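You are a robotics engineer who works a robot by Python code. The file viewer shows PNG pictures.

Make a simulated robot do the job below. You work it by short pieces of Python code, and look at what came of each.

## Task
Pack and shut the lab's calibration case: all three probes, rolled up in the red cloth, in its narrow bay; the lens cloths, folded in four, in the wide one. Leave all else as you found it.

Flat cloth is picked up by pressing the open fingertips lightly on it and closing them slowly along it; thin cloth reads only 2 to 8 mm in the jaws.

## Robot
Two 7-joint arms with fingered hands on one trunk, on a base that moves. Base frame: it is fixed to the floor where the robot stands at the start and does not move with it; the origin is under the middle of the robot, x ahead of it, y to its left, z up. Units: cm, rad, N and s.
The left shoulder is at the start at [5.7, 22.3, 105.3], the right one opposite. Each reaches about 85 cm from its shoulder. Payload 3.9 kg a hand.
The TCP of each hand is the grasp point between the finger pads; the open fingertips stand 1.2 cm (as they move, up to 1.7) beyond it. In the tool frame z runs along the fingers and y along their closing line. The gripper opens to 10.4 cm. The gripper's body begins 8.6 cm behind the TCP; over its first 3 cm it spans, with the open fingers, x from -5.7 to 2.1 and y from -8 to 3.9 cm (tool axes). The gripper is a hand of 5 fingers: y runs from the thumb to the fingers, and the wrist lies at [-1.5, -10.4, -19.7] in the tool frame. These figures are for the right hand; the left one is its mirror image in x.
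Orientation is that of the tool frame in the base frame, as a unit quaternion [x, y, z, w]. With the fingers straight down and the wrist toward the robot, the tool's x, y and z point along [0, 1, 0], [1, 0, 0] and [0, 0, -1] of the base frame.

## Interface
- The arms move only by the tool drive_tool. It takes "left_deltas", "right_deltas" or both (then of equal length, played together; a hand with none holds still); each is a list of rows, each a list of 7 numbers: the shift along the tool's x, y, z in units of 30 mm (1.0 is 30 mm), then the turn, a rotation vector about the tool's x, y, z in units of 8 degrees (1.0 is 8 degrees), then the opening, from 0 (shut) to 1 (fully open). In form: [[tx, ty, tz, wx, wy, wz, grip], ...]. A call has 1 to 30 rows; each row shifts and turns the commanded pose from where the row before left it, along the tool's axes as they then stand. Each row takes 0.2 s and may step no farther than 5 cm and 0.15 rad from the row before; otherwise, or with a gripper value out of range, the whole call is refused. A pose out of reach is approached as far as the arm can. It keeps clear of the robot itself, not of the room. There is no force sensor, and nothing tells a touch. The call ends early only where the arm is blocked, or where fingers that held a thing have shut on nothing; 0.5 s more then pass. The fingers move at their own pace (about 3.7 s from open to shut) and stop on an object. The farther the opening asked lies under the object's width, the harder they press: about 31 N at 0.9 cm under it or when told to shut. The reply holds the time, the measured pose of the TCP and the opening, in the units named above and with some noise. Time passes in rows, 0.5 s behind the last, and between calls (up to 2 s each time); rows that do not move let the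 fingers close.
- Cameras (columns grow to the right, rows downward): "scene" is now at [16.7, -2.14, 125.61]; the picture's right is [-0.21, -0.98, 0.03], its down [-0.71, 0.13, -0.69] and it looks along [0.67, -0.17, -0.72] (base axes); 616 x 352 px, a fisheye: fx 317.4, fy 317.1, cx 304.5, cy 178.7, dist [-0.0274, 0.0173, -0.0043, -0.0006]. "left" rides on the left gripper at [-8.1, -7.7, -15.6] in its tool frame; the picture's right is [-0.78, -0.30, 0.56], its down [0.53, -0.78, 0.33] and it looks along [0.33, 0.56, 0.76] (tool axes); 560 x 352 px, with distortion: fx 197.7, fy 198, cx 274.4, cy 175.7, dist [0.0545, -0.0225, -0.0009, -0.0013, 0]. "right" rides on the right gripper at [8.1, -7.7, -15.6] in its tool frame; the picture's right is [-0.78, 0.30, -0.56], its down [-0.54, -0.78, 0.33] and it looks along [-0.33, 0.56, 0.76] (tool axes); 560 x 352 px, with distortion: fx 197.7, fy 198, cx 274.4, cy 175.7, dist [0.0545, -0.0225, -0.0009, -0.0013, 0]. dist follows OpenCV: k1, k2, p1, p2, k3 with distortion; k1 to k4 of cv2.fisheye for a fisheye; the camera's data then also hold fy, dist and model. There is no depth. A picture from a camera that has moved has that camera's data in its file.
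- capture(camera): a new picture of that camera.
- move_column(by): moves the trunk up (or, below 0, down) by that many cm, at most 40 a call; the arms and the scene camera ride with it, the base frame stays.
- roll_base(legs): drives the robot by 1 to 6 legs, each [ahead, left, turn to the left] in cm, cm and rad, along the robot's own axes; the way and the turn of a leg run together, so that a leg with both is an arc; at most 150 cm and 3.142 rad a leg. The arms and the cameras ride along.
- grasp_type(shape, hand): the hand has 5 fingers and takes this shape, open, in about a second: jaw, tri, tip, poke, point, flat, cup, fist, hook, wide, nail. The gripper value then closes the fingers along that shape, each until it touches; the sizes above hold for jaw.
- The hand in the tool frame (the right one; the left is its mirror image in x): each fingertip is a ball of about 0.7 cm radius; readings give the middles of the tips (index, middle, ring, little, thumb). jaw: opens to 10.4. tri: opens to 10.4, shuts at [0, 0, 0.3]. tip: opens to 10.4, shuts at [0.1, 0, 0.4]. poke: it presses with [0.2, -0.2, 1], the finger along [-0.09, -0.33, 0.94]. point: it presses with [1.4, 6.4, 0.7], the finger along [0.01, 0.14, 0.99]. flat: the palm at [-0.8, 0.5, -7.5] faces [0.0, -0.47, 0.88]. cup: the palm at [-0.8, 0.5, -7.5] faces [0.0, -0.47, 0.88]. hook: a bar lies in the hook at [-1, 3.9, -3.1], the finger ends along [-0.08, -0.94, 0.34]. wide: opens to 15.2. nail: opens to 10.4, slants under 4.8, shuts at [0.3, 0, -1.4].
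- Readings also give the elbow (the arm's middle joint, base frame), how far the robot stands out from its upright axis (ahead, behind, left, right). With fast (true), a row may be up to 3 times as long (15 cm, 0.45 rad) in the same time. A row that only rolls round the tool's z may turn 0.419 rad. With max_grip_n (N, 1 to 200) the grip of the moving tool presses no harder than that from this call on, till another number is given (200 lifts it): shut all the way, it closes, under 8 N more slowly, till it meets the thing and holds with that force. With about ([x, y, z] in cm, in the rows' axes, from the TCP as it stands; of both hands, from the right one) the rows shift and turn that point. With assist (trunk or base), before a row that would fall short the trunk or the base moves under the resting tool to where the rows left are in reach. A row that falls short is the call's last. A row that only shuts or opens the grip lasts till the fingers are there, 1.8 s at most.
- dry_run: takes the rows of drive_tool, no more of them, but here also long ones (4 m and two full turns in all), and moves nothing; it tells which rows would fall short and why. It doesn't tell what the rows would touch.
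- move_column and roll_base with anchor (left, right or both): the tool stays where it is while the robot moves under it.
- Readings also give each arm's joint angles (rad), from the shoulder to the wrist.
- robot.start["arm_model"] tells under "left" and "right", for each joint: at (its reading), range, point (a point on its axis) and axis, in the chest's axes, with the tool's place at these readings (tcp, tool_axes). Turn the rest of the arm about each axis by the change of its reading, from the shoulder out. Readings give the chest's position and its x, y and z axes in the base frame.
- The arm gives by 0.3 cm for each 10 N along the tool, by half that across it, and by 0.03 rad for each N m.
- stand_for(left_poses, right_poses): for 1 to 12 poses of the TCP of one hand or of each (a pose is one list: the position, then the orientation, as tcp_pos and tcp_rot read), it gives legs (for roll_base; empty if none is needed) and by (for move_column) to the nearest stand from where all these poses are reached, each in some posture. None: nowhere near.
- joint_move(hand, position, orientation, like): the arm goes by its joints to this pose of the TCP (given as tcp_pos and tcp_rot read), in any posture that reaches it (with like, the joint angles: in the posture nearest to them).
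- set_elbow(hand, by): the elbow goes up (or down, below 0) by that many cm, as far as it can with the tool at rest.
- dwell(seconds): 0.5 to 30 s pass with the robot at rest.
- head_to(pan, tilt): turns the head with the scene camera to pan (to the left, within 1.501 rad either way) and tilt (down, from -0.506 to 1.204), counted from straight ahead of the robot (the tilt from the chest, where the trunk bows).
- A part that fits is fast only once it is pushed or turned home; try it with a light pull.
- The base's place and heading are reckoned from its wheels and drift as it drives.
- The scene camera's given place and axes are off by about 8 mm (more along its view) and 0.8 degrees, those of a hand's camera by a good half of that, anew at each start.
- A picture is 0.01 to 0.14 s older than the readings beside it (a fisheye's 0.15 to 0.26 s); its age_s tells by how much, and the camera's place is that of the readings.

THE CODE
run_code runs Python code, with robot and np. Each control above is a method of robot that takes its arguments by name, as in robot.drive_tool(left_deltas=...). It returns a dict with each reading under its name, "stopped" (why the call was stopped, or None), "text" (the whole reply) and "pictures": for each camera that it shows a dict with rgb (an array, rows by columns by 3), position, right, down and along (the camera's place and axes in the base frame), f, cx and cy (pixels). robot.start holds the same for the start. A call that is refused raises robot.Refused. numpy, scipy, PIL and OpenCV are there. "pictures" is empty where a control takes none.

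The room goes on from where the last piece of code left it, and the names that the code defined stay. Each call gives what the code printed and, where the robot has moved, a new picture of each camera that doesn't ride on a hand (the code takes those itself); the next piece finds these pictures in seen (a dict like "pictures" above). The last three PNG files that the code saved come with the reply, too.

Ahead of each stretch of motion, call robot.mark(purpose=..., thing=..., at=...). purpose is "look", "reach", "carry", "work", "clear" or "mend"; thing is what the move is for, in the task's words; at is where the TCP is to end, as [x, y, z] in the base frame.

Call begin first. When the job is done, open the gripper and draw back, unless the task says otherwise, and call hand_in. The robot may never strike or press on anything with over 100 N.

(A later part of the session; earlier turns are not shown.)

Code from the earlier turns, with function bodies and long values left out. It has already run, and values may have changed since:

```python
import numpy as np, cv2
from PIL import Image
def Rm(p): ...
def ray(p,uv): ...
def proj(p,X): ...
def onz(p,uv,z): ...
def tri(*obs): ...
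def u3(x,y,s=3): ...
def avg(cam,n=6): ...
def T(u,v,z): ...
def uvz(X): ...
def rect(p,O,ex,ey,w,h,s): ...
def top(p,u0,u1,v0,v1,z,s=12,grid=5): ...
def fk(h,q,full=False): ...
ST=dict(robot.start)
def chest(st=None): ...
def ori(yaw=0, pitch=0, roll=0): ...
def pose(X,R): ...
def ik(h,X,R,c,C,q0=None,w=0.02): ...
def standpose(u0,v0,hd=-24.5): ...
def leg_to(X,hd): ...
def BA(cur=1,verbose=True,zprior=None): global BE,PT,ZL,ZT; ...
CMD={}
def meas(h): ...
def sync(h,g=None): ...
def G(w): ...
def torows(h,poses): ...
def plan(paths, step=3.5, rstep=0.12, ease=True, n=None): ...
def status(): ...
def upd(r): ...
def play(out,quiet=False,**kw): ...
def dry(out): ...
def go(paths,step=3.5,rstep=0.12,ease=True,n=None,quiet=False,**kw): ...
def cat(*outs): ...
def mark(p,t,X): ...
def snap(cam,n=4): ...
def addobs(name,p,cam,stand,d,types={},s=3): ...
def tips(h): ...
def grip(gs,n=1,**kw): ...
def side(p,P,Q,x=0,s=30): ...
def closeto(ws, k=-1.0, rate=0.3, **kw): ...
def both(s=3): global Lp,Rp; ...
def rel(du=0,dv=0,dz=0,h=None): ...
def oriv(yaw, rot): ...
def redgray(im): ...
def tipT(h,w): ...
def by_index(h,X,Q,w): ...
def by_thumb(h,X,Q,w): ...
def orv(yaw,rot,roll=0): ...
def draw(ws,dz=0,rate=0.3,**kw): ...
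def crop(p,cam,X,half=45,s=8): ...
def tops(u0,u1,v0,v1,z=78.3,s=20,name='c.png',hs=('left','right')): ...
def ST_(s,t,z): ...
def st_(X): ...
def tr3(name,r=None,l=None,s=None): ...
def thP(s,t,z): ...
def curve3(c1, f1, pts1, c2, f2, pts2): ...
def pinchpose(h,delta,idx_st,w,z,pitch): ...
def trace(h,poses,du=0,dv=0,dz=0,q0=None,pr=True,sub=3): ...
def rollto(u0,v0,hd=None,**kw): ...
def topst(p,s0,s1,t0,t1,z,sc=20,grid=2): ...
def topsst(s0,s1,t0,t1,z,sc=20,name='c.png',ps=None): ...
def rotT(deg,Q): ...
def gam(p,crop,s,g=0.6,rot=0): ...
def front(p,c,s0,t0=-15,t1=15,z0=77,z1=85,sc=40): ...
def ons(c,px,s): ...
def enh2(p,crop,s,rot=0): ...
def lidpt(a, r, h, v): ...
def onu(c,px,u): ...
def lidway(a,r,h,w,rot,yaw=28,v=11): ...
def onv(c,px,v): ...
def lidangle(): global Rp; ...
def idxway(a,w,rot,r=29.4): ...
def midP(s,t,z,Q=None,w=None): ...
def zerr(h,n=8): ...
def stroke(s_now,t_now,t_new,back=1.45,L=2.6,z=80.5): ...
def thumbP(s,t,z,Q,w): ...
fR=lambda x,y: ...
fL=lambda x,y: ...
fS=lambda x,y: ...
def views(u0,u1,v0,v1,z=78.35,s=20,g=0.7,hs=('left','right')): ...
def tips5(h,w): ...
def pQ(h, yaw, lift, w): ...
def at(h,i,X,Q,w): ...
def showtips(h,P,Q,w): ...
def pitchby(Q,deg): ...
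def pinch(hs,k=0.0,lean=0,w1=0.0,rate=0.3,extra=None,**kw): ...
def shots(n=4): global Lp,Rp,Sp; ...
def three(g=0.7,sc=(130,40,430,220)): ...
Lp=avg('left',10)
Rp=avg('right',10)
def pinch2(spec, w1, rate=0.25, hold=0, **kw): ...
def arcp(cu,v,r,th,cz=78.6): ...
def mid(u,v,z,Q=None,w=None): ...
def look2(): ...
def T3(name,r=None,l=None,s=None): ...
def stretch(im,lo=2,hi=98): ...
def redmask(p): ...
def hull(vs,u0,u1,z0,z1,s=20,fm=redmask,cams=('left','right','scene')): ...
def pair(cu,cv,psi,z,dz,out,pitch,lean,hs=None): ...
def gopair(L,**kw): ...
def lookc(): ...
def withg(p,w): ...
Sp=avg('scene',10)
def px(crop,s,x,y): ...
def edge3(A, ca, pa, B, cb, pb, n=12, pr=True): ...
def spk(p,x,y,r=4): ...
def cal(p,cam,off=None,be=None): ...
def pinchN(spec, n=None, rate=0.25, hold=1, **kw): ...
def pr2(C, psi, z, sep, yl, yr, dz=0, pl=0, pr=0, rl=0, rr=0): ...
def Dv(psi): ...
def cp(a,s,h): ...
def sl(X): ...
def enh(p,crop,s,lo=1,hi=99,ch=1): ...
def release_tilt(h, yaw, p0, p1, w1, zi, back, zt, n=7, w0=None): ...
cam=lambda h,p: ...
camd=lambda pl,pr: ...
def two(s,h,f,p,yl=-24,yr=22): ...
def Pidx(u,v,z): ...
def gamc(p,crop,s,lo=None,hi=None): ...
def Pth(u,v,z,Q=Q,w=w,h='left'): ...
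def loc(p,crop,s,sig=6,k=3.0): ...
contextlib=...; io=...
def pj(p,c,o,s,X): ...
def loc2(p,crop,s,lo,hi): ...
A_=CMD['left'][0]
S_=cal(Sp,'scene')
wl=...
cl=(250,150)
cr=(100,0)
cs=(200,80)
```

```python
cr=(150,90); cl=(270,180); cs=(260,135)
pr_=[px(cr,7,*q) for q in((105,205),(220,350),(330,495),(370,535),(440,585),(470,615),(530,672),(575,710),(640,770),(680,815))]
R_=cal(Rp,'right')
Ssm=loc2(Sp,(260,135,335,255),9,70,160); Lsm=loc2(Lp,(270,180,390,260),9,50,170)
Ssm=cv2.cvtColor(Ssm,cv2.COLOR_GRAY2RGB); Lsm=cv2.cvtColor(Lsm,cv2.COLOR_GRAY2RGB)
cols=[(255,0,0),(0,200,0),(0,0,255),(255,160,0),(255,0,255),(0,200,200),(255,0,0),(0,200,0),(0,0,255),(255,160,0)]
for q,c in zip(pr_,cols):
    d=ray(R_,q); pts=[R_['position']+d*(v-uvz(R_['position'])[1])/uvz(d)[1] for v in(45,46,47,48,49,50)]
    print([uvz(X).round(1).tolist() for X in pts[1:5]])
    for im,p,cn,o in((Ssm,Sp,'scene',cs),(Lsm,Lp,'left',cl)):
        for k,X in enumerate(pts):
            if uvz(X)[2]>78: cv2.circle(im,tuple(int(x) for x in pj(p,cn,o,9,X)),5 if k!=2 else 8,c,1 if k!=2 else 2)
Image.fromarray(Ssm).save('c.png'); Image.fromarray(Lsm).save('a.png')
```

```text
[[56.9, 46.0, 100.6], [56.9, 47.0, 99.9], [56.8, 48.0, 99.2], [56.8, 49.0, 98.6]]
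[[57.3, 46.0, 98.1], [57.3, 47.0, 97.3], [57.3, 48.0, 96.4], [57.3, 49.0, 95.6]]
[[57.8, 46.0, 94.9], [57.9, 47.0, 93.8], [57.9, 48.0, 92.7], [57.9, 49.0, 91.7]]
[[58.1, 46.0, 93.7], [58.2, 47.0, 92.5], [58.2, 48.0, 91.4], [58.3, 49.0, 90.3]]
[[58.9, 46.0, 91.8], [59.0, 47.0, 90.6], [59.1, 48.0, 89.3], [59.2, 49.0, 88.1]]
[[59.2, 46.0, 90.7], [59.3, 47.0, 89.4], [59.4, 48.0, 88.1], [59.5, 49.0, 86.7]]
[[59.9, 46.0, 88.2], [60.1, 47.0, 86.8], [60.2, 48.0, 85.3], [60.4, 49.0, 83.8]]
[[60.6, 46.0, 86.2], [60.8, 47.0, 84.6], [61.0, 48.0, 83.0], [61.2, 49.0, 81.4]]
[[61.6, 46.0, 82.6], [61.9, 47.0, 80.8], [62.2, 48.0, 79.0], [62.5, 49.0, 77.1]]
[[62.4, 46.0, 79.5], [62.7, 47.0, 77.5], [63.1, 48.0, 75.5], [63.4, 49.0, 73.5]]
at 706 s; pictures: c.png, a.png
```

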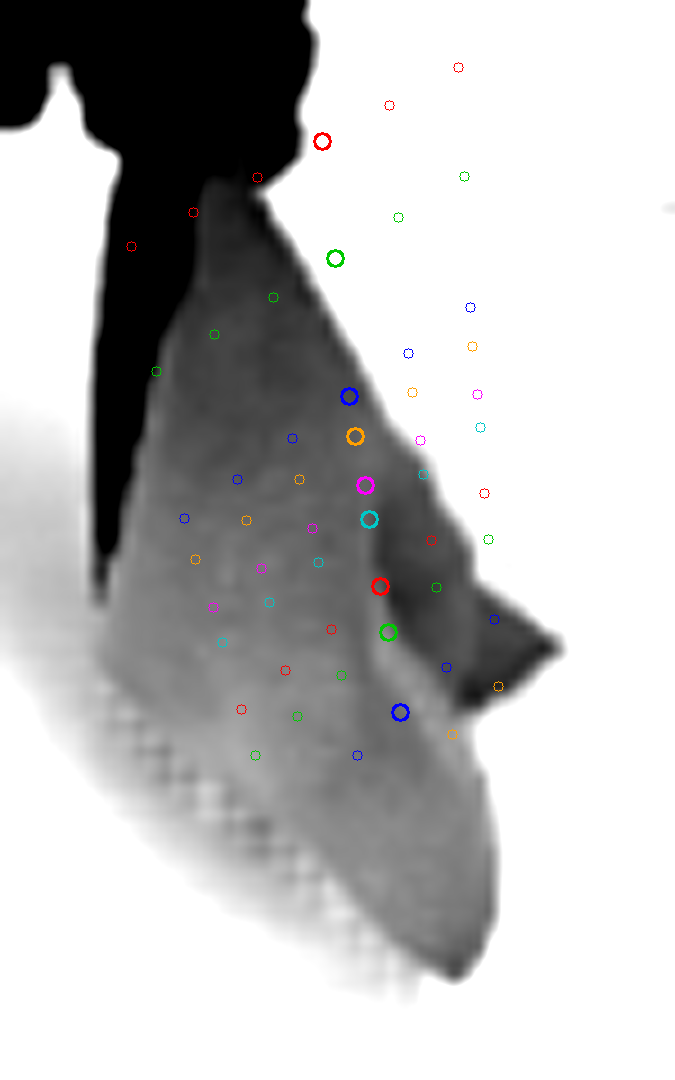

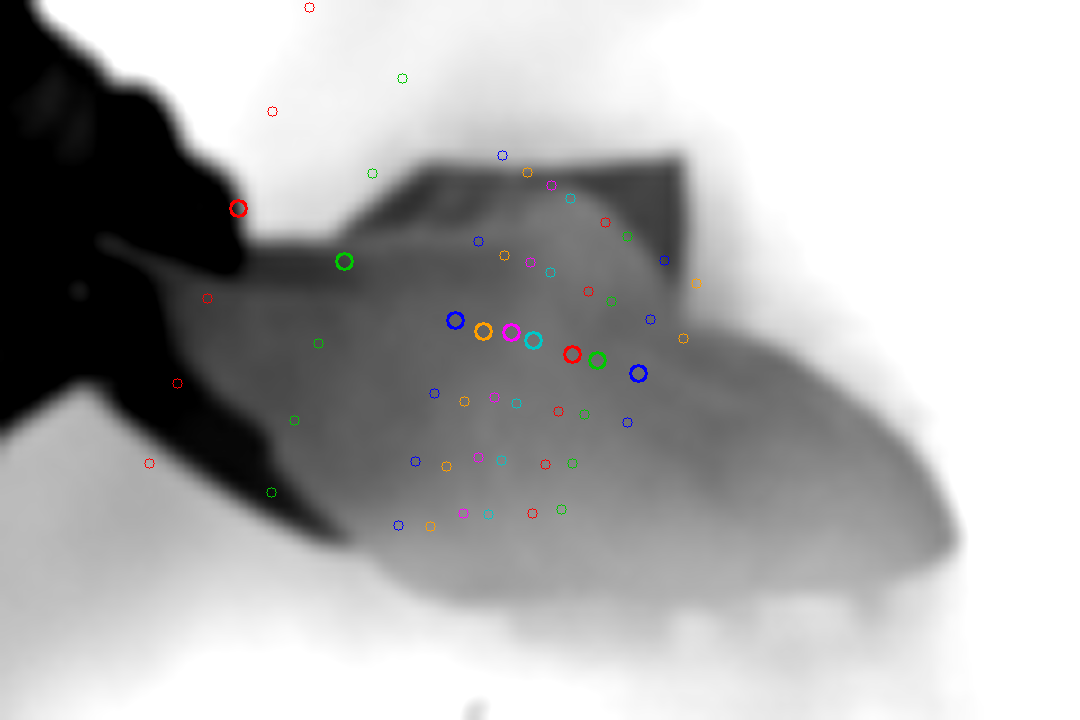

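```python
wl=[(T(59.5,55,98.8),ori(-20,9),None),(T(61,60.5,95.8),ori(-27,10),None),(T(62,64.5,92),ori(-33,11),None)]
c_now,C_now=chest(); print(trace('left',[tuple(CMD['left'][:2])]+[w[:2] for w in wl],pr=False))
ok=go({'left':wl},step=1.8)
shots(4); shots(12)
Image.fromarray(loc2(Lp,(270,110,450,270),6,40,170)).save('a.png')
Image.fromarray(loc2(Rp,(150,50,300,240),6,35,150)).save('b.png')
Image.fromarray(loc2(Sp,(185,130,335,265),7,70,160)).save('c.png')
```

```text
(np.float64(0.0), np.float64(0.41))
left at [62.01 64.44 91.97] err [ 0.01 -0.06 -0.03] rot [0.3 0.1 0.1] w 0.0 q [ 2.22  1.15 -2.03  1.97  1.52 -0.68  0.3 ] elb [ 28.  93. 112.]
right at [62.06 37.52 93.49] err [ 0.06  0.02 -0.01] rot [ 0.4 -0.1  0.1] w 3.68 q [ 1.52  0.64 -1.13  1.54  1.81 -1.13  0.28] elb [ 42.   1. 100.]
chest [ 10.65  41.06 105.93] clock 709.1
at 709 s; pictures: scene, a.png, b.png, c.png
```

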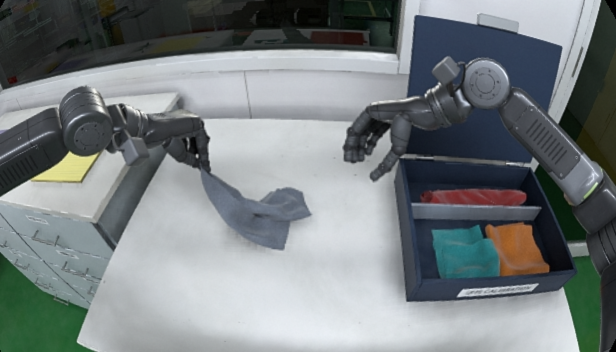

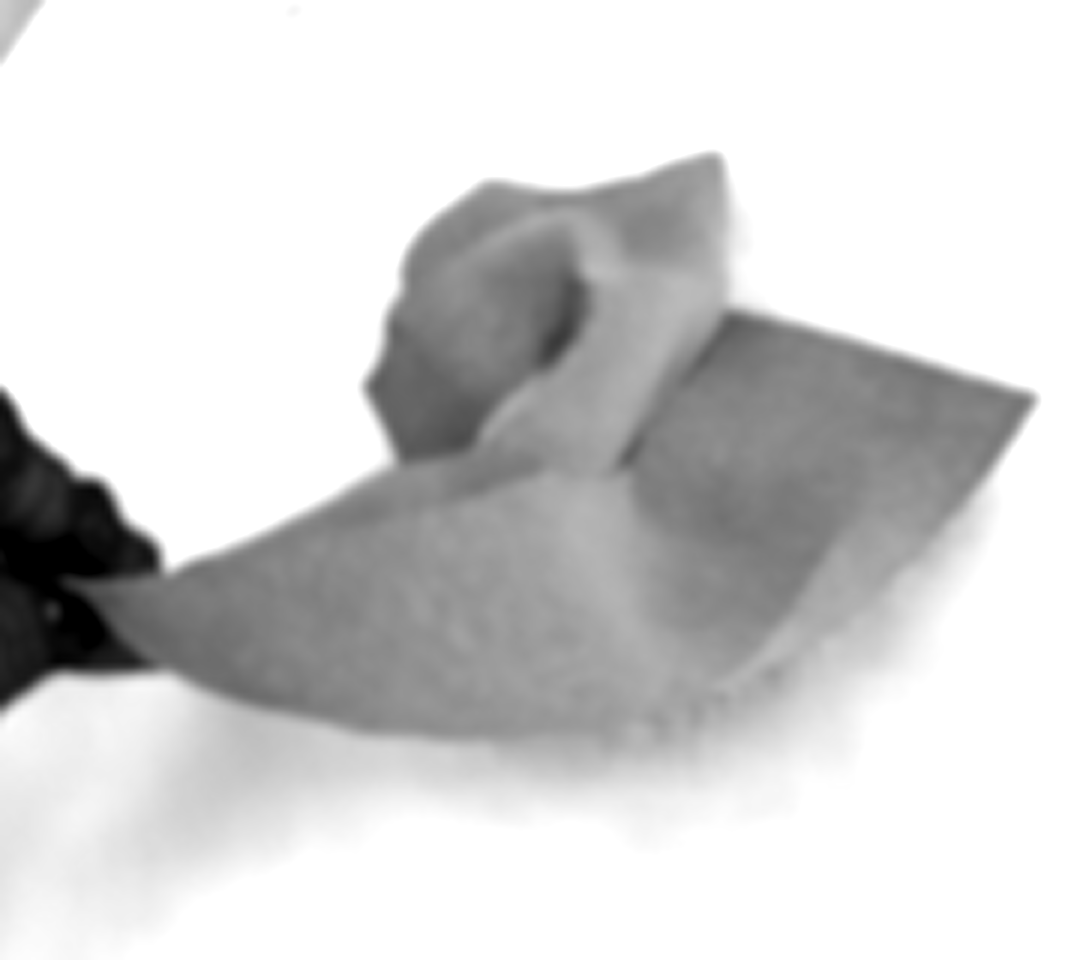

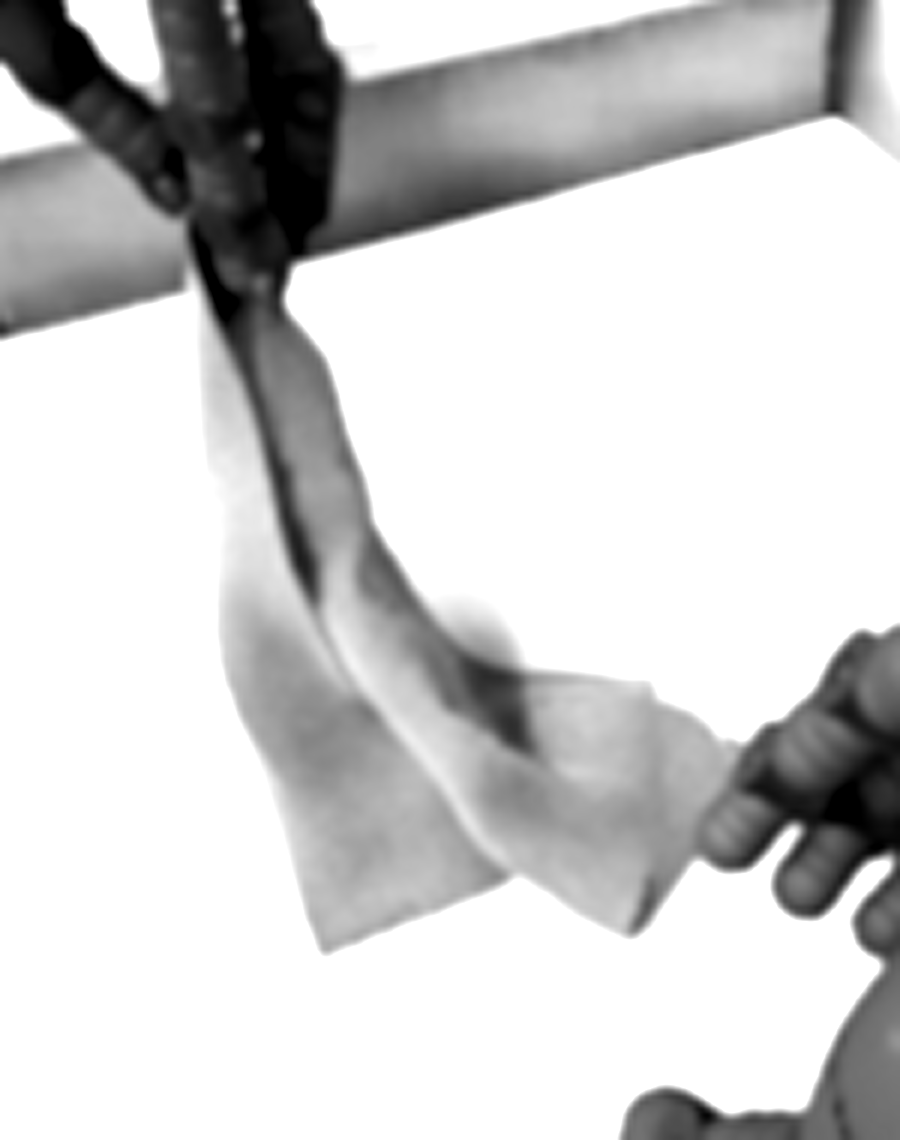

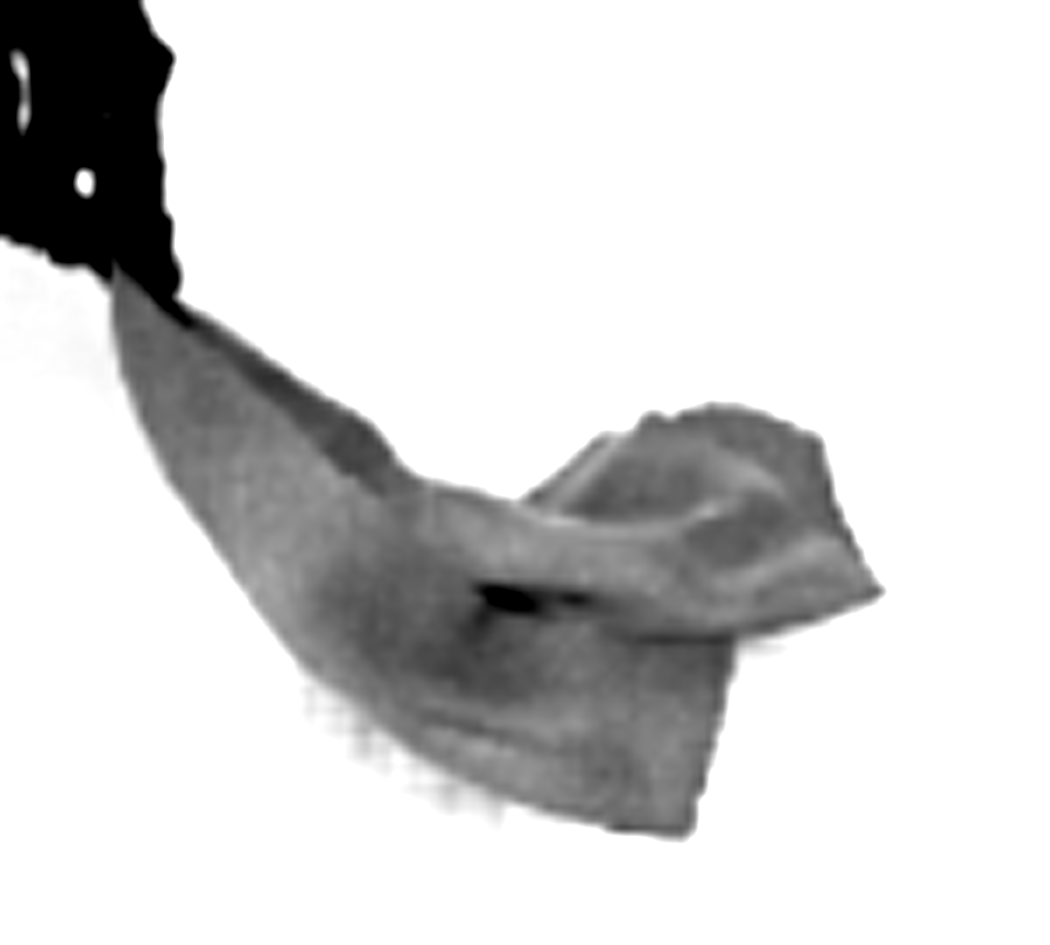

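```python
cl=(270,110); cr=(150,50); cs=(185,130)
C_=T3('tip',l=px(cl,6,1037,398),r=px(cr,6,325,953),s=px(cs,7,692,837))
T3('under lobe',l=px(cl,6,728,312),r=px(cr,6,516,879),s=px(cs,7,735,640))
T3('D',l=px(cl,6,718,153),r=px(cr,6,634,936),s=px(cs,7,884,592))
T3('far',l=px(cl,6,490,180),s=px(cs,7,820,437))
pl_=[px(cl,6,*q) for q in((1037,398),(975,495),(900,570),(800,650),(700,710),(600,735),(480,740),(360,732),(250,710),(160,665),(100,615),(65,580))]
e=edge3(Lp,'left',pl_,Sp,'scene',[px(cs,7,*q) for q in((692,837),(600,828),(500,800),(410,750),(310,670),(240,580),(165,470),(122,375),(112,310),(115,262))],n=14)
print('len',np.linalg.norm(np.diff(e,axis=0),axis=1).sum())
e=edge3(Lp,'left',pl_,Rp,'right',[px(cr,6,*q) for q in((325,953),(295,865),(270,775),(235,705),(220,620),(222,520),(205,420),(200,320),(185,250))],n=14)
print('len',np.linalg.norm(np.diff(e,axis=0),axis=1).sum())
```

```text
tip [55.51 50.18 78.18] [1.2, 2.3, 0.3]
under lobe [61.66 49.77 78.25] [0.7, 2.0, 1.3]
D [63.73 45.83 78.55] [1.2, 1.7, 0.8]
far [68.28 48.16 79.7 ] [0.3, 0.2]
    [55.2 50.4 78.7] [0.1, 0.0] 0.01
    [55.3 52.1 78.7] [0.1, 0.0] 0.09
    [55.6 53.8 78.6] [0.0, 0.0] 0.16
    [56.2 55.2 78.2] [0.1, 0.0] 0.21
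    [56.2 57.2 79.8] [0.0, 0.0] 0.32
    [56.9 58.7 80.2] [0.7, 0.4] 0.39
    [57.6 60.1 81.1] [0.1, 0.1] 0.46
    [58.1 61.2 82.8] [0.0, 0.0] 0.55
    [58.5 62.2 84.9] [0.1, 0.0] 0.65
    [58.8 63.  87.3] [0.1, 0.0] 0.74
    [59.3 63.6 88.8] [0.0, 0.0] 0.82
    [59.8 63.9 90.5] [0.1, 0.0] 0.89
    [60.4 63.9 91.8] [0.3, 0.1] 0.96
    [60.9 63.7 92.8] [3.0, 1.6] 1.0
len 24.235716258539767
    [55.5 50.1 78.2] [2.2, 1.2] 0.0
    [55.7 51.4 77. ] [0.0, 0.0] 0.02
    [55.9 53.3 77.4] [0.1, 0.0] 0.1
    [56.1 55.2 78.2] [0.1, 0.1] 0.19
    [56.4 57.1 79.4] [0.1, 0.0] 0.28
    [56.5 58.9 81.2] [0.1, 0.1] 0.39
    [57.  60.2 82.5] [0.2, 0.1] 0.48
    [57.8 61.3 83.7] [0.1, 0.1] 0.56
    [58.5 62.2 85.1] [0.1, 0.1] 0.64
    [59.  63.  86.9] [0.0, 0.0] 0.73
    [59.5 63.6 88.5] [0.0, 0.0] 0.81
    [60.1 63.9 90.1] [0.0, 0.0] 0.89
    [60.4 63.8 91.9] [0.1, 0.1] 0.98
    [60.7 63.5 92.9] [5.0, 2.8] 1.0
len 24.52007331680727
at 709 s; pictures: none, as the robot has not moved
```

```python
c_now,C_now=chest()
w=3.8
for yaw,pt in((10,25),(20,25),(30,25),(20,32),(30,32)):
    Q=ori(yaw,pt); P1=at('right',4,T(52.5,53,80.6),Q,w); P2=at('right',4,T(57,53,78.9),Q,w)
    b=io.StringIO()
    with contextlib.redirect_stdout(b): r=trace('right',[tuple(CMD['right'][:2]),(T(57,45,88),ori((42+yaw)/2,pt/2,17)),(P1,Q),(P2,Q)],pr=True,sub=5)
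    print(yaw,pt,r,b.getvalue().split('\n')[2]); showtips('right',P2,Q,w)
    print('  cam',uvz(P1+Q@np.array([8.1,-7.7,-15.6])).round(1),'wrist',uvz(P1+Q@np.array([-1.5,-10.4,-19.7])).round(1))
```

```text
10 25 (np.float64(0.0), np.float64(0.27))    right [55. 53. 82.] [ 1.34  0.05 -1.58  1.94  0.1  -1.74  1.53] err 0.00
right [59.28 53.4  80.29] [[61.7, 54.4, 81.0], [62.0, 52.8, 81.0], [62.1, 51.1, 81.4], [62.1, 49.6, 82.6], [57.0, 53.0, 78.9]]
  cam [40.  59.  92.9] wrist [37.6 48.8 95.4]
20 25 (np.float64(0.0), np.float64(0.42))    right [55. 54. 82.] [ 1.31  0.13 -1.54  1.99  0.09 -1.56  1.4 ] err 0.00
right [59.17 53.79 80.29] [[61.3, 55.2, 81.0], [61.9, 53.6, 81.0], [62.4, 52.0, 81.4], [62.6, 50.6, 82.6], [57.0, 53.0, 78.9]]
  cam [39.1 56.8 92.9] wrist [38.5 46.3 95.4]
30 25 (np.float64(0.0), np.float64(0.44))    right [55. 54. 82.] [ 1.26  0.21 -1.48  2.02  0.13 -1.37  1.25] err 0.00
right [59.   54.16 80.29] [[60.9, 55.9, 81.0], [61.8, 54.5, 81.0], [62.5, 53.0, 81.4], [62.9, 51.6, 82.6], [57.0, 53.0, 78.9]]
  cam [38.7 54.4 92.9] wrist [39.9 44.  95.4]
20 32 (np.float64(0.0), np.float64(0.38))    right [54. 54. 82.] [ 1.2   0.14 -1.53  2.02 -0.12 -1.55  1.36] err 0.00
right [59.   53.73 80.56] [[61.1, 55.1, 81.6], [61.7, 53.5, 81.6], [62.1, 51.9, 81.9], [62.1, 50.4, 83.1], [57.0, 53.0, 78.9]]
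  cam [37.8 56.3 91.4] wrist [36.9 45.7 93.5]
30 32 (np.float64(0.0), np.float64(0.4))    right [54. 54. 82.] [ 1.14  0.23 -1.45  2.06 -0.08 -1.33  1.22] err 0.00
right [58.84 54.06 80.56] [[60.6, 55.8, 81.6], [61.5, 54.3, 81.6], [62.2, 52.8, 81.9], [62.5, 51.3, 83.1], [57.0, 53.0, 78.9]]
  cam [37.5 53.7 91.4] wrist [38.4 43.1 93.5]
at 709 s; pictures: none, as the robot has not moved
```

```python
w=3.8; Q=ori(22,27)
P1=at('right',4,T(52.3,52.8,80.8),Q,w)
wl=[(T(61.9,64.3,94),ori(-33,11),None),(T(61.7,64,95.8),ori(-33,11),None)]
wr=[(T(56.5,45,88),ori(32,14,17),G(w)),(P1,Q,G(w))]
print([camd(a,b) for a,b in zip(wl,wr)])
mark('reach','grey lens cloth',T(57.5,52,80))
ok=go({'left':wl,'right':wr},step=2.4)
shots(4); shots(12)
Image.fromarray(loc2(Lp,(270,110,450,290),6,40,170)).save('a.png')
Image.fromarray(gamc(Rp,(130,80,370,290),5,20,215)).save('b.png')
Image.fromarray(loc2(Sp,(185,130,335,285),7,70,160)).save('c.png')
```

```text
[22.6, 20.9]
left at [61.73 63.88 95.74] err [ 0.03 -0.12 -0.06] rot [0.3 0.1 0.1] w 0.0 q [ 2.3   1.13 -2.    1.96  1.59 -0.75  0.29] elb [ 28.  92. 113.]
right at [54.47 53.67 82.34] err [0.07 0.02 0.07] rot [ 0.4 -0.1  0. ] w 3.69 q [ 1.32  0.16 -1.57  2.02  0.06 -1.52  1.42] elb [44. 16. 92.]
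chest [ 10.56  41.16 106.03] clock 711.9
at 712 s; pictures: scene, a.png, b.png, c.png
```

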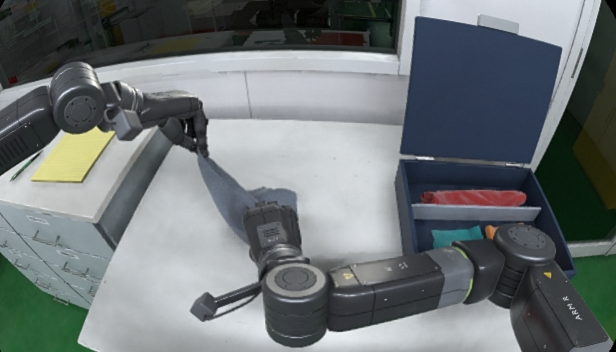

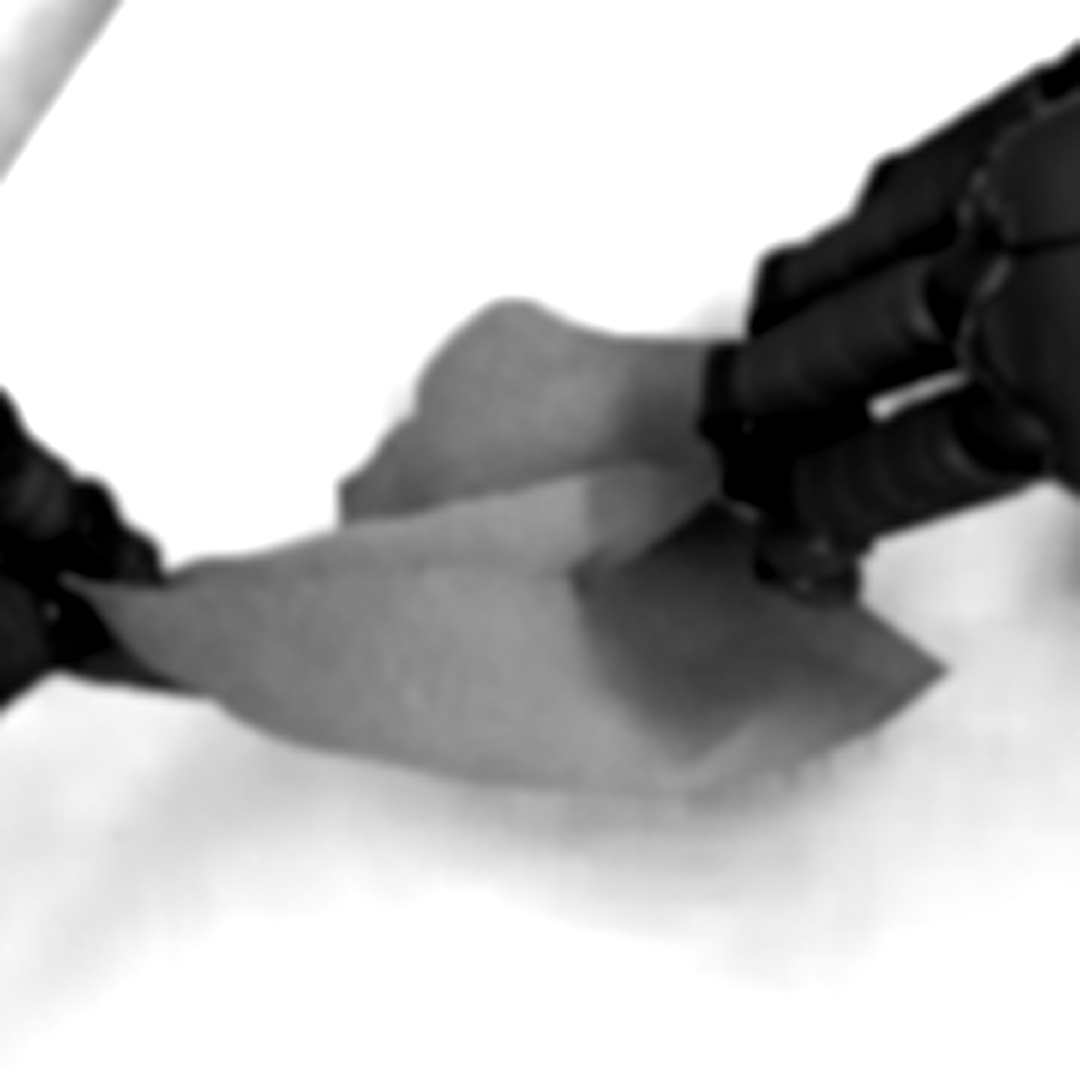

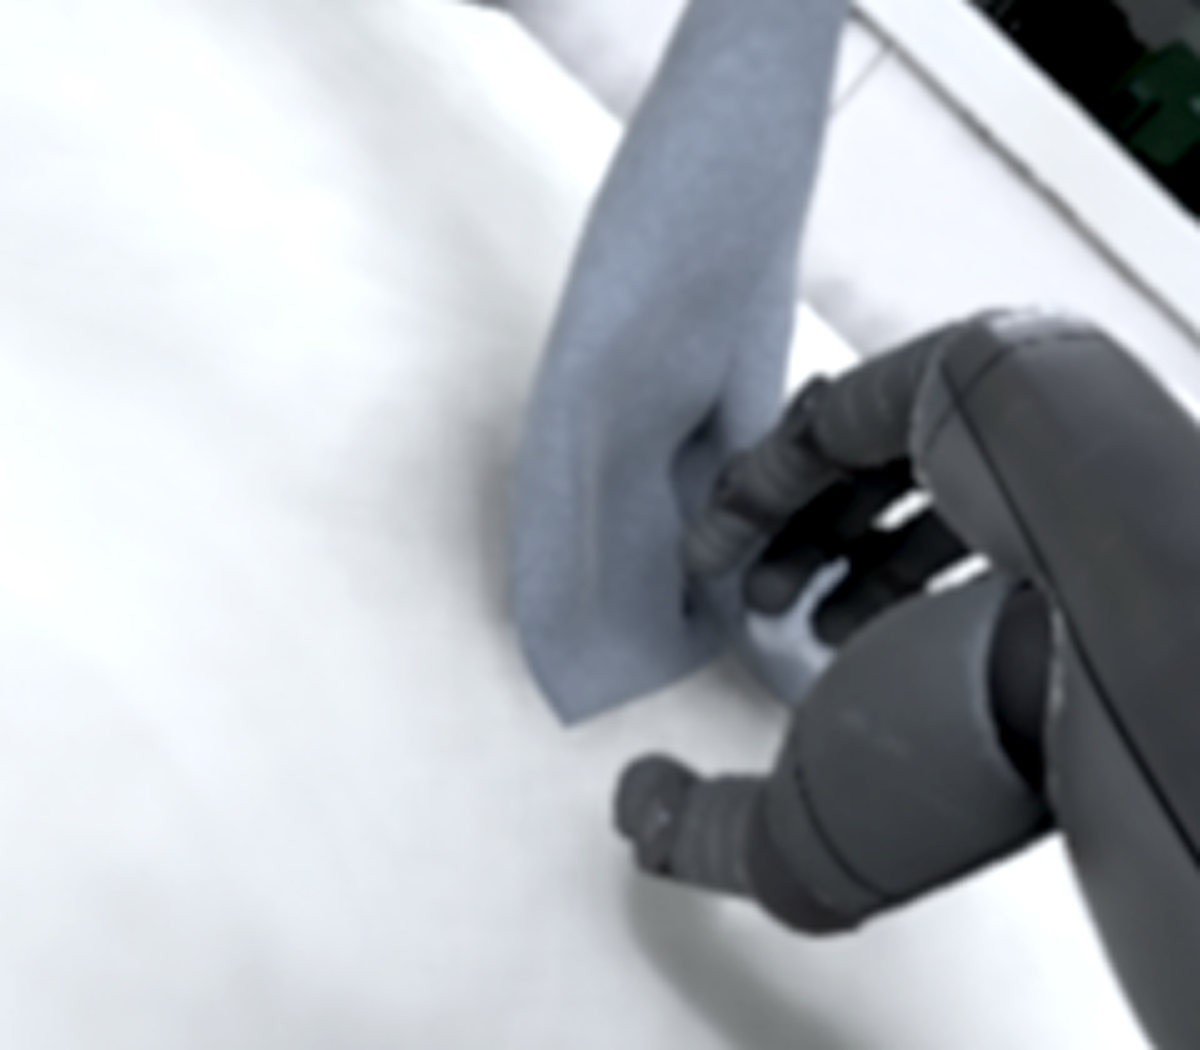

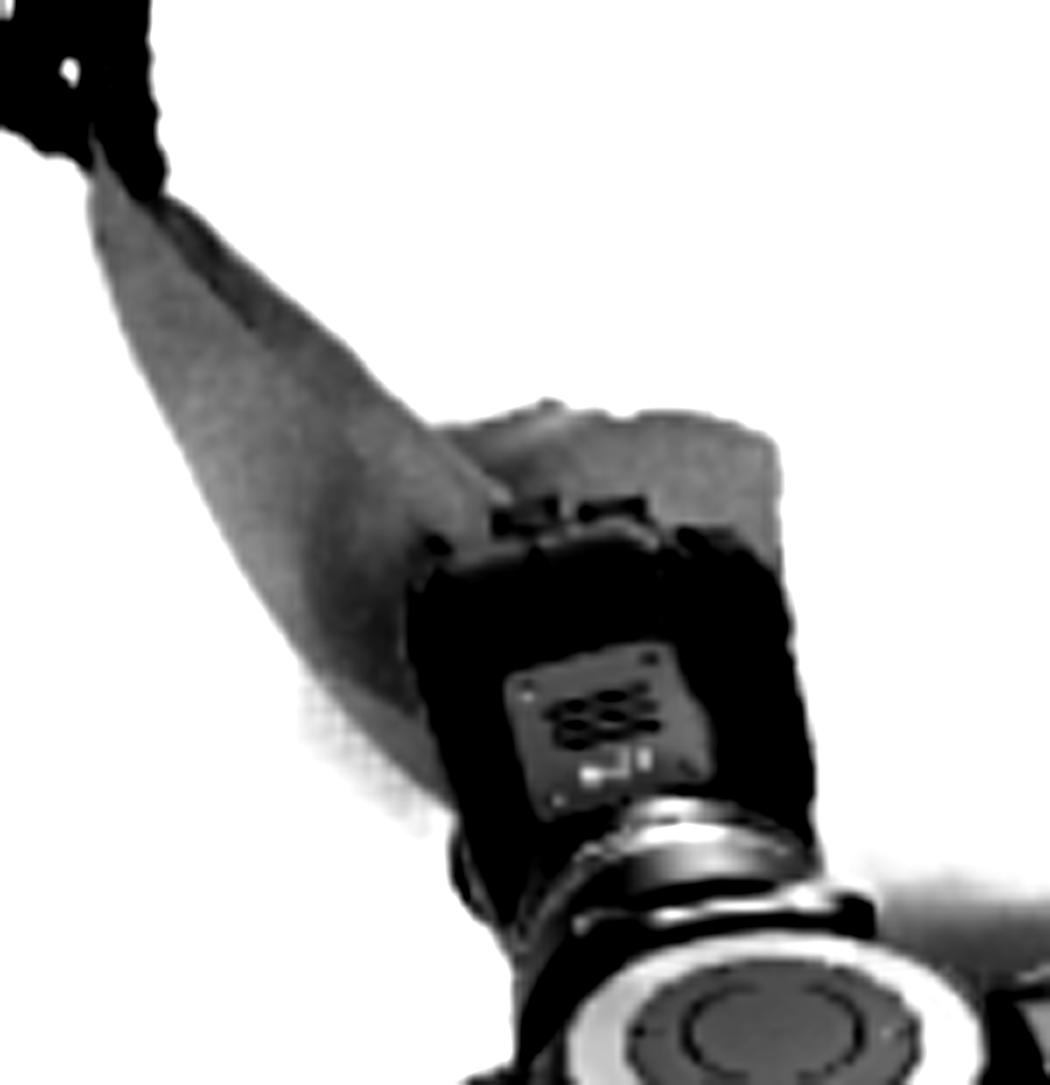

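```python
cl=(270,110); cr=(130,80)
C_=T3('tip',l=px(cl,6,948,672),r=px(cr,5,567,727))
pl_=[px(cl,6,*q) for q in((948,672),(880,722),(800,760),(700,792),(600,795),(480,785),(370,760),(290,742),(215,700),(140,660))]
e=edge3(Rp,'right',[px(cr,5,*q) for q in((567,727),(530,670),(515,600),(512,520),(528,400),(555,300),(595,200),(630,120),(690,0))],Lp,'left',pl_,n=14)
T3('ridge end',l=px(cl,6,700,765),r=px(cr,5,590,420))
T3('ridge end2',l=px(cl,6,790,705),r=px(cr,5,592,590))
Image.fromarray(loc2(Rp,(205,130,295,235),10,45,190)).save('b.png')
Image.fromarray(loc2(Lp,(360,195,440,255),12,45,190)).save('a.png')
print(ST['right_elbow'] if 'right_elbow' in ST else [k for k in ST if 'elb' in k])
```

```text
tip [54.9  54.53 78.32] [0.3, 0.3]
    [54.9 54.5 78.3] [0.3, 0.3] 0.0
    [55.3 55.7 78.4] [0.2, 0.1] 0.07
    [55.7 56.9 78.8] [0.0, 0.0] 0.14
    [56.1 57.9 79.6] [0.0, 0.0] 0.2
    [56.5 58.8 80.5] [0.1, 0.1] 0.26
    [56.6 59.6 81.7] [0.0, 0.0] 0.31
    [57.1 60.3 82.7] [0.0, 0.0] 0.37
    [57.6 60.9 83.7] [0.0, 0.0] 0.43
    [58.1 61.5 84.8] [0.0, 0.0] 0.5
    [64.2 63.7 84. ] [0.0, 0.0] 0.81
    [61.9 63.3 86.2] [0.0, 0.0] 0.77
    [57.6 62.2 88.6] [0.1, 0.1] 0.58
    [57.5 62.3 89.7] [0.0, 0.0] 0.6
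    [59.8 63.3 90.5] [0.0, 0.0] 0.79
ridge end [56.66 59.1  83.16] [3.3, 3.0]
ridge end2 [56.72 56.58 79.97] [3.5, 3.0]
[46.9, -4.1, 92.3]
at 712 s; pictures: b.png, a.png
```

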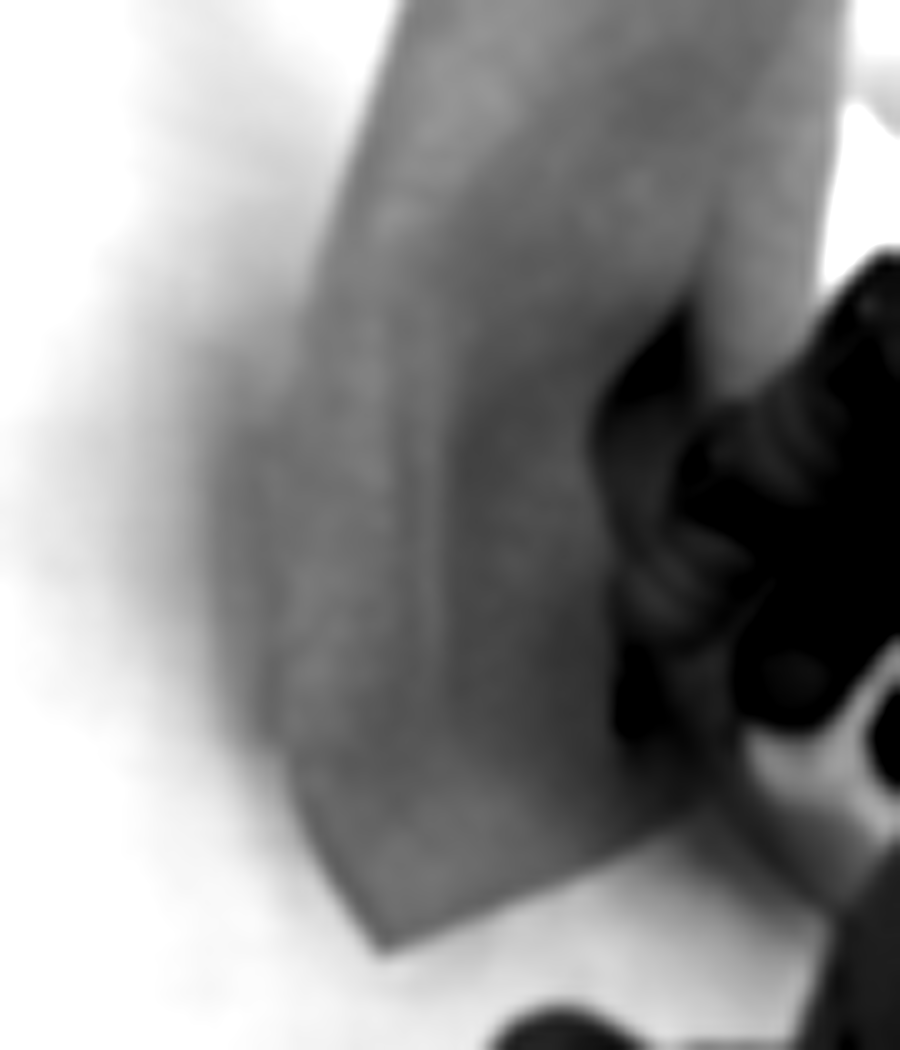

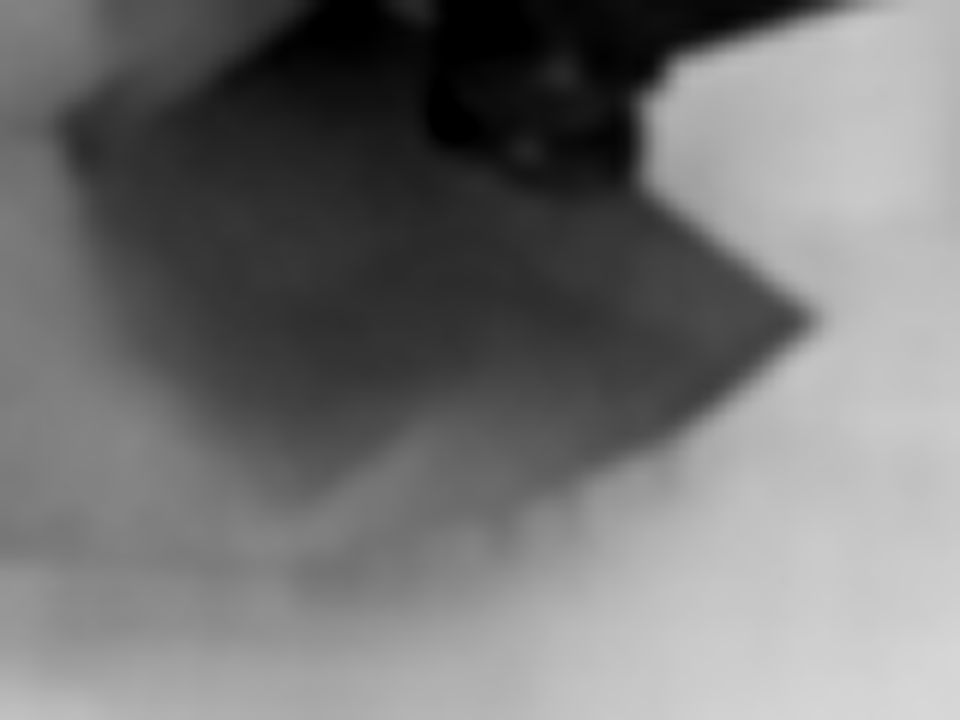

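```python
r=robot.set_elbow(hand='right',by=7); upd(r); print(r['stopped'],uvz(np.array(ST['right_elbow'])).round(1))
w=3.8; Q=ori(16,26)
def Pth(u,v,z,Q,w,h='right'): return at(h,4,T(u,v,z),Q,w)
way=[(Pth(52.9,56.2,79.7,ori(19,27),w),ori(19,27),G(w)),(Pth(54.3,58.3,78.9,Q,w),Q,G(w)),(Pth(57.3,58.7,78.88,Q,w),Q,G(w))]
for p in way: showtips('right',p[0],p[1],w)
c_now,C_now=chest(); print(trace('right',[tuple(CMD['right'][:2])]+[p[:2] for p in way],pr=False),[camd(CMD['left'],p) for p in way])
```

```text
None [46.8 16.6 99.9]
right [55.04 56.94 81.17] [[57.2, 58.3, 82.0], [57.8, 56.7, 82.0], [58.2, 55.1, 82.3], [58.3, 53.6, 83.6], [52.9, 56.2, 79.7]]
right [56.5  58.93 80.33] [[58.7, 60.2, 81.1], [59.2, 58.6, 81.1], [59.6, 56.9, 81.4], [59.7, 55.5, 82.7], [54.3, 58.3, 78.9]]
right [59.5  59.33 80.31] [[61.7, 60.6, 81.1], [62.2, 59.0, 81.1], [62.6, 57.3, 81.4], [62.7, 55.9, 82.7], [57.3, 58.7, 78.9]]
(np.float64(0.0), np.float64(0.33)) [20.5, 20.1, 19.2]
at 713 s; pictures: scene
```

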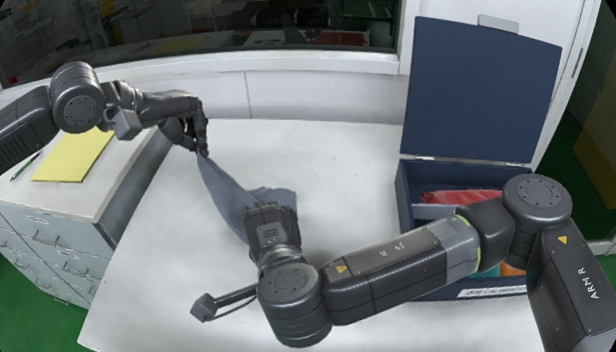

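```python
w=4.0; Q=ori(8,35)
way=[(Pth(53,55.8,79.7,ori(14,32),w),ori(14,32),G(w)),(Pth(54.6,58.1,78.9,Q,w),Q,G(w))]
nxt=(Pth(57.4,58.2,78.88,Q,w),Q,G(w))
for p in way+[nxt]: showtips('right',p[0],p[1],w)
print(trace('right',[tuple(CMD['right'][:2])]+[p[:2] for p in way+[nxt]],pr=True))
ok=go({'right':way},step=1.5)
shots(8)
Image.fromarray(gamc(Rp,(190,130,350,290),7,20,200)).save('b.png')
Image.fromarray(gamc(Lp,(300,150,460,290),7,20,200)).save('a.png')
print(uvz(tips('right')).round(1))
```

```text
right [55.14 56.33 81.41] [[57.4, 57.5, 82.5], [57.9, 55.9, 82.5], [58.1, 54.2, 82.8], [58.0, 52.7, 84.0], [53.0, 55.8, 79.7]]
right [56.7  58.39 80.72] [[59.0, 59.3, 81.9], [59.3, 57.6, 82.0], [59.3, 56.0, 82.3], [59.0, 54.5, 83.4], [54.6, 58.1, 78.9]]
right [59.5  58.49 80.7 ] [[61.8, 59.4, 81.9], [62.1, 57.7, 81.9], [62.1, 56.1, 82.2], [61.8, 54.6, 83.4], [57.4, 58.2, 78.9]]
   right [54. 54. 82.] [ 1.58  0.13 -1.79  2.02  0.2  -1.49  1.69] err 0.00
   right [55. 56. 81.] [ 1.52 -0.03 -1.82  1.88  0.11 -1.65  1.78] err 0.00
   right [57. 58. 81.] [ 1.48 -0.14 -1.83  1.71  0.07 -1.71  1.81] err 0.00
   right [59. 58. 81.] [ 1.5  -0.13 -1.82  1.64  0.08 -1.62  1.8 ] err 0.00
(np.float64(0.0), np.float64(0.26))
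left at [61.72 63.92 95.7 ] err [ 0.02 -0.08 -0.1 ] rot [0.3 0.2 0. ] w 0.0 q [ 2.3   1.13 -2.    1.96  1.59 -0.76  0.3 ] elb [ 28.  92. 113.]
right at [56.7  58.41 80.81] err [0.01 0.02 0.09] rot [ 0.1 -0.1 -0. ] w 3.86 q [ 1.42 -0.13 -1.77  1.72 -0.   -1.72  1.73] elb [45. 25. 95.]
chest [ 10.6   41.24 105.93] clock 714.3
[[59.  59.4 82.1]
 [59.2 57.6 82. ]
 [59.4 56.  82.3]
 [58.9 54.4 83.4]
 [54.7 58.1 79. ]]
at 714 s; pictures: scene, b.png, a.png
```

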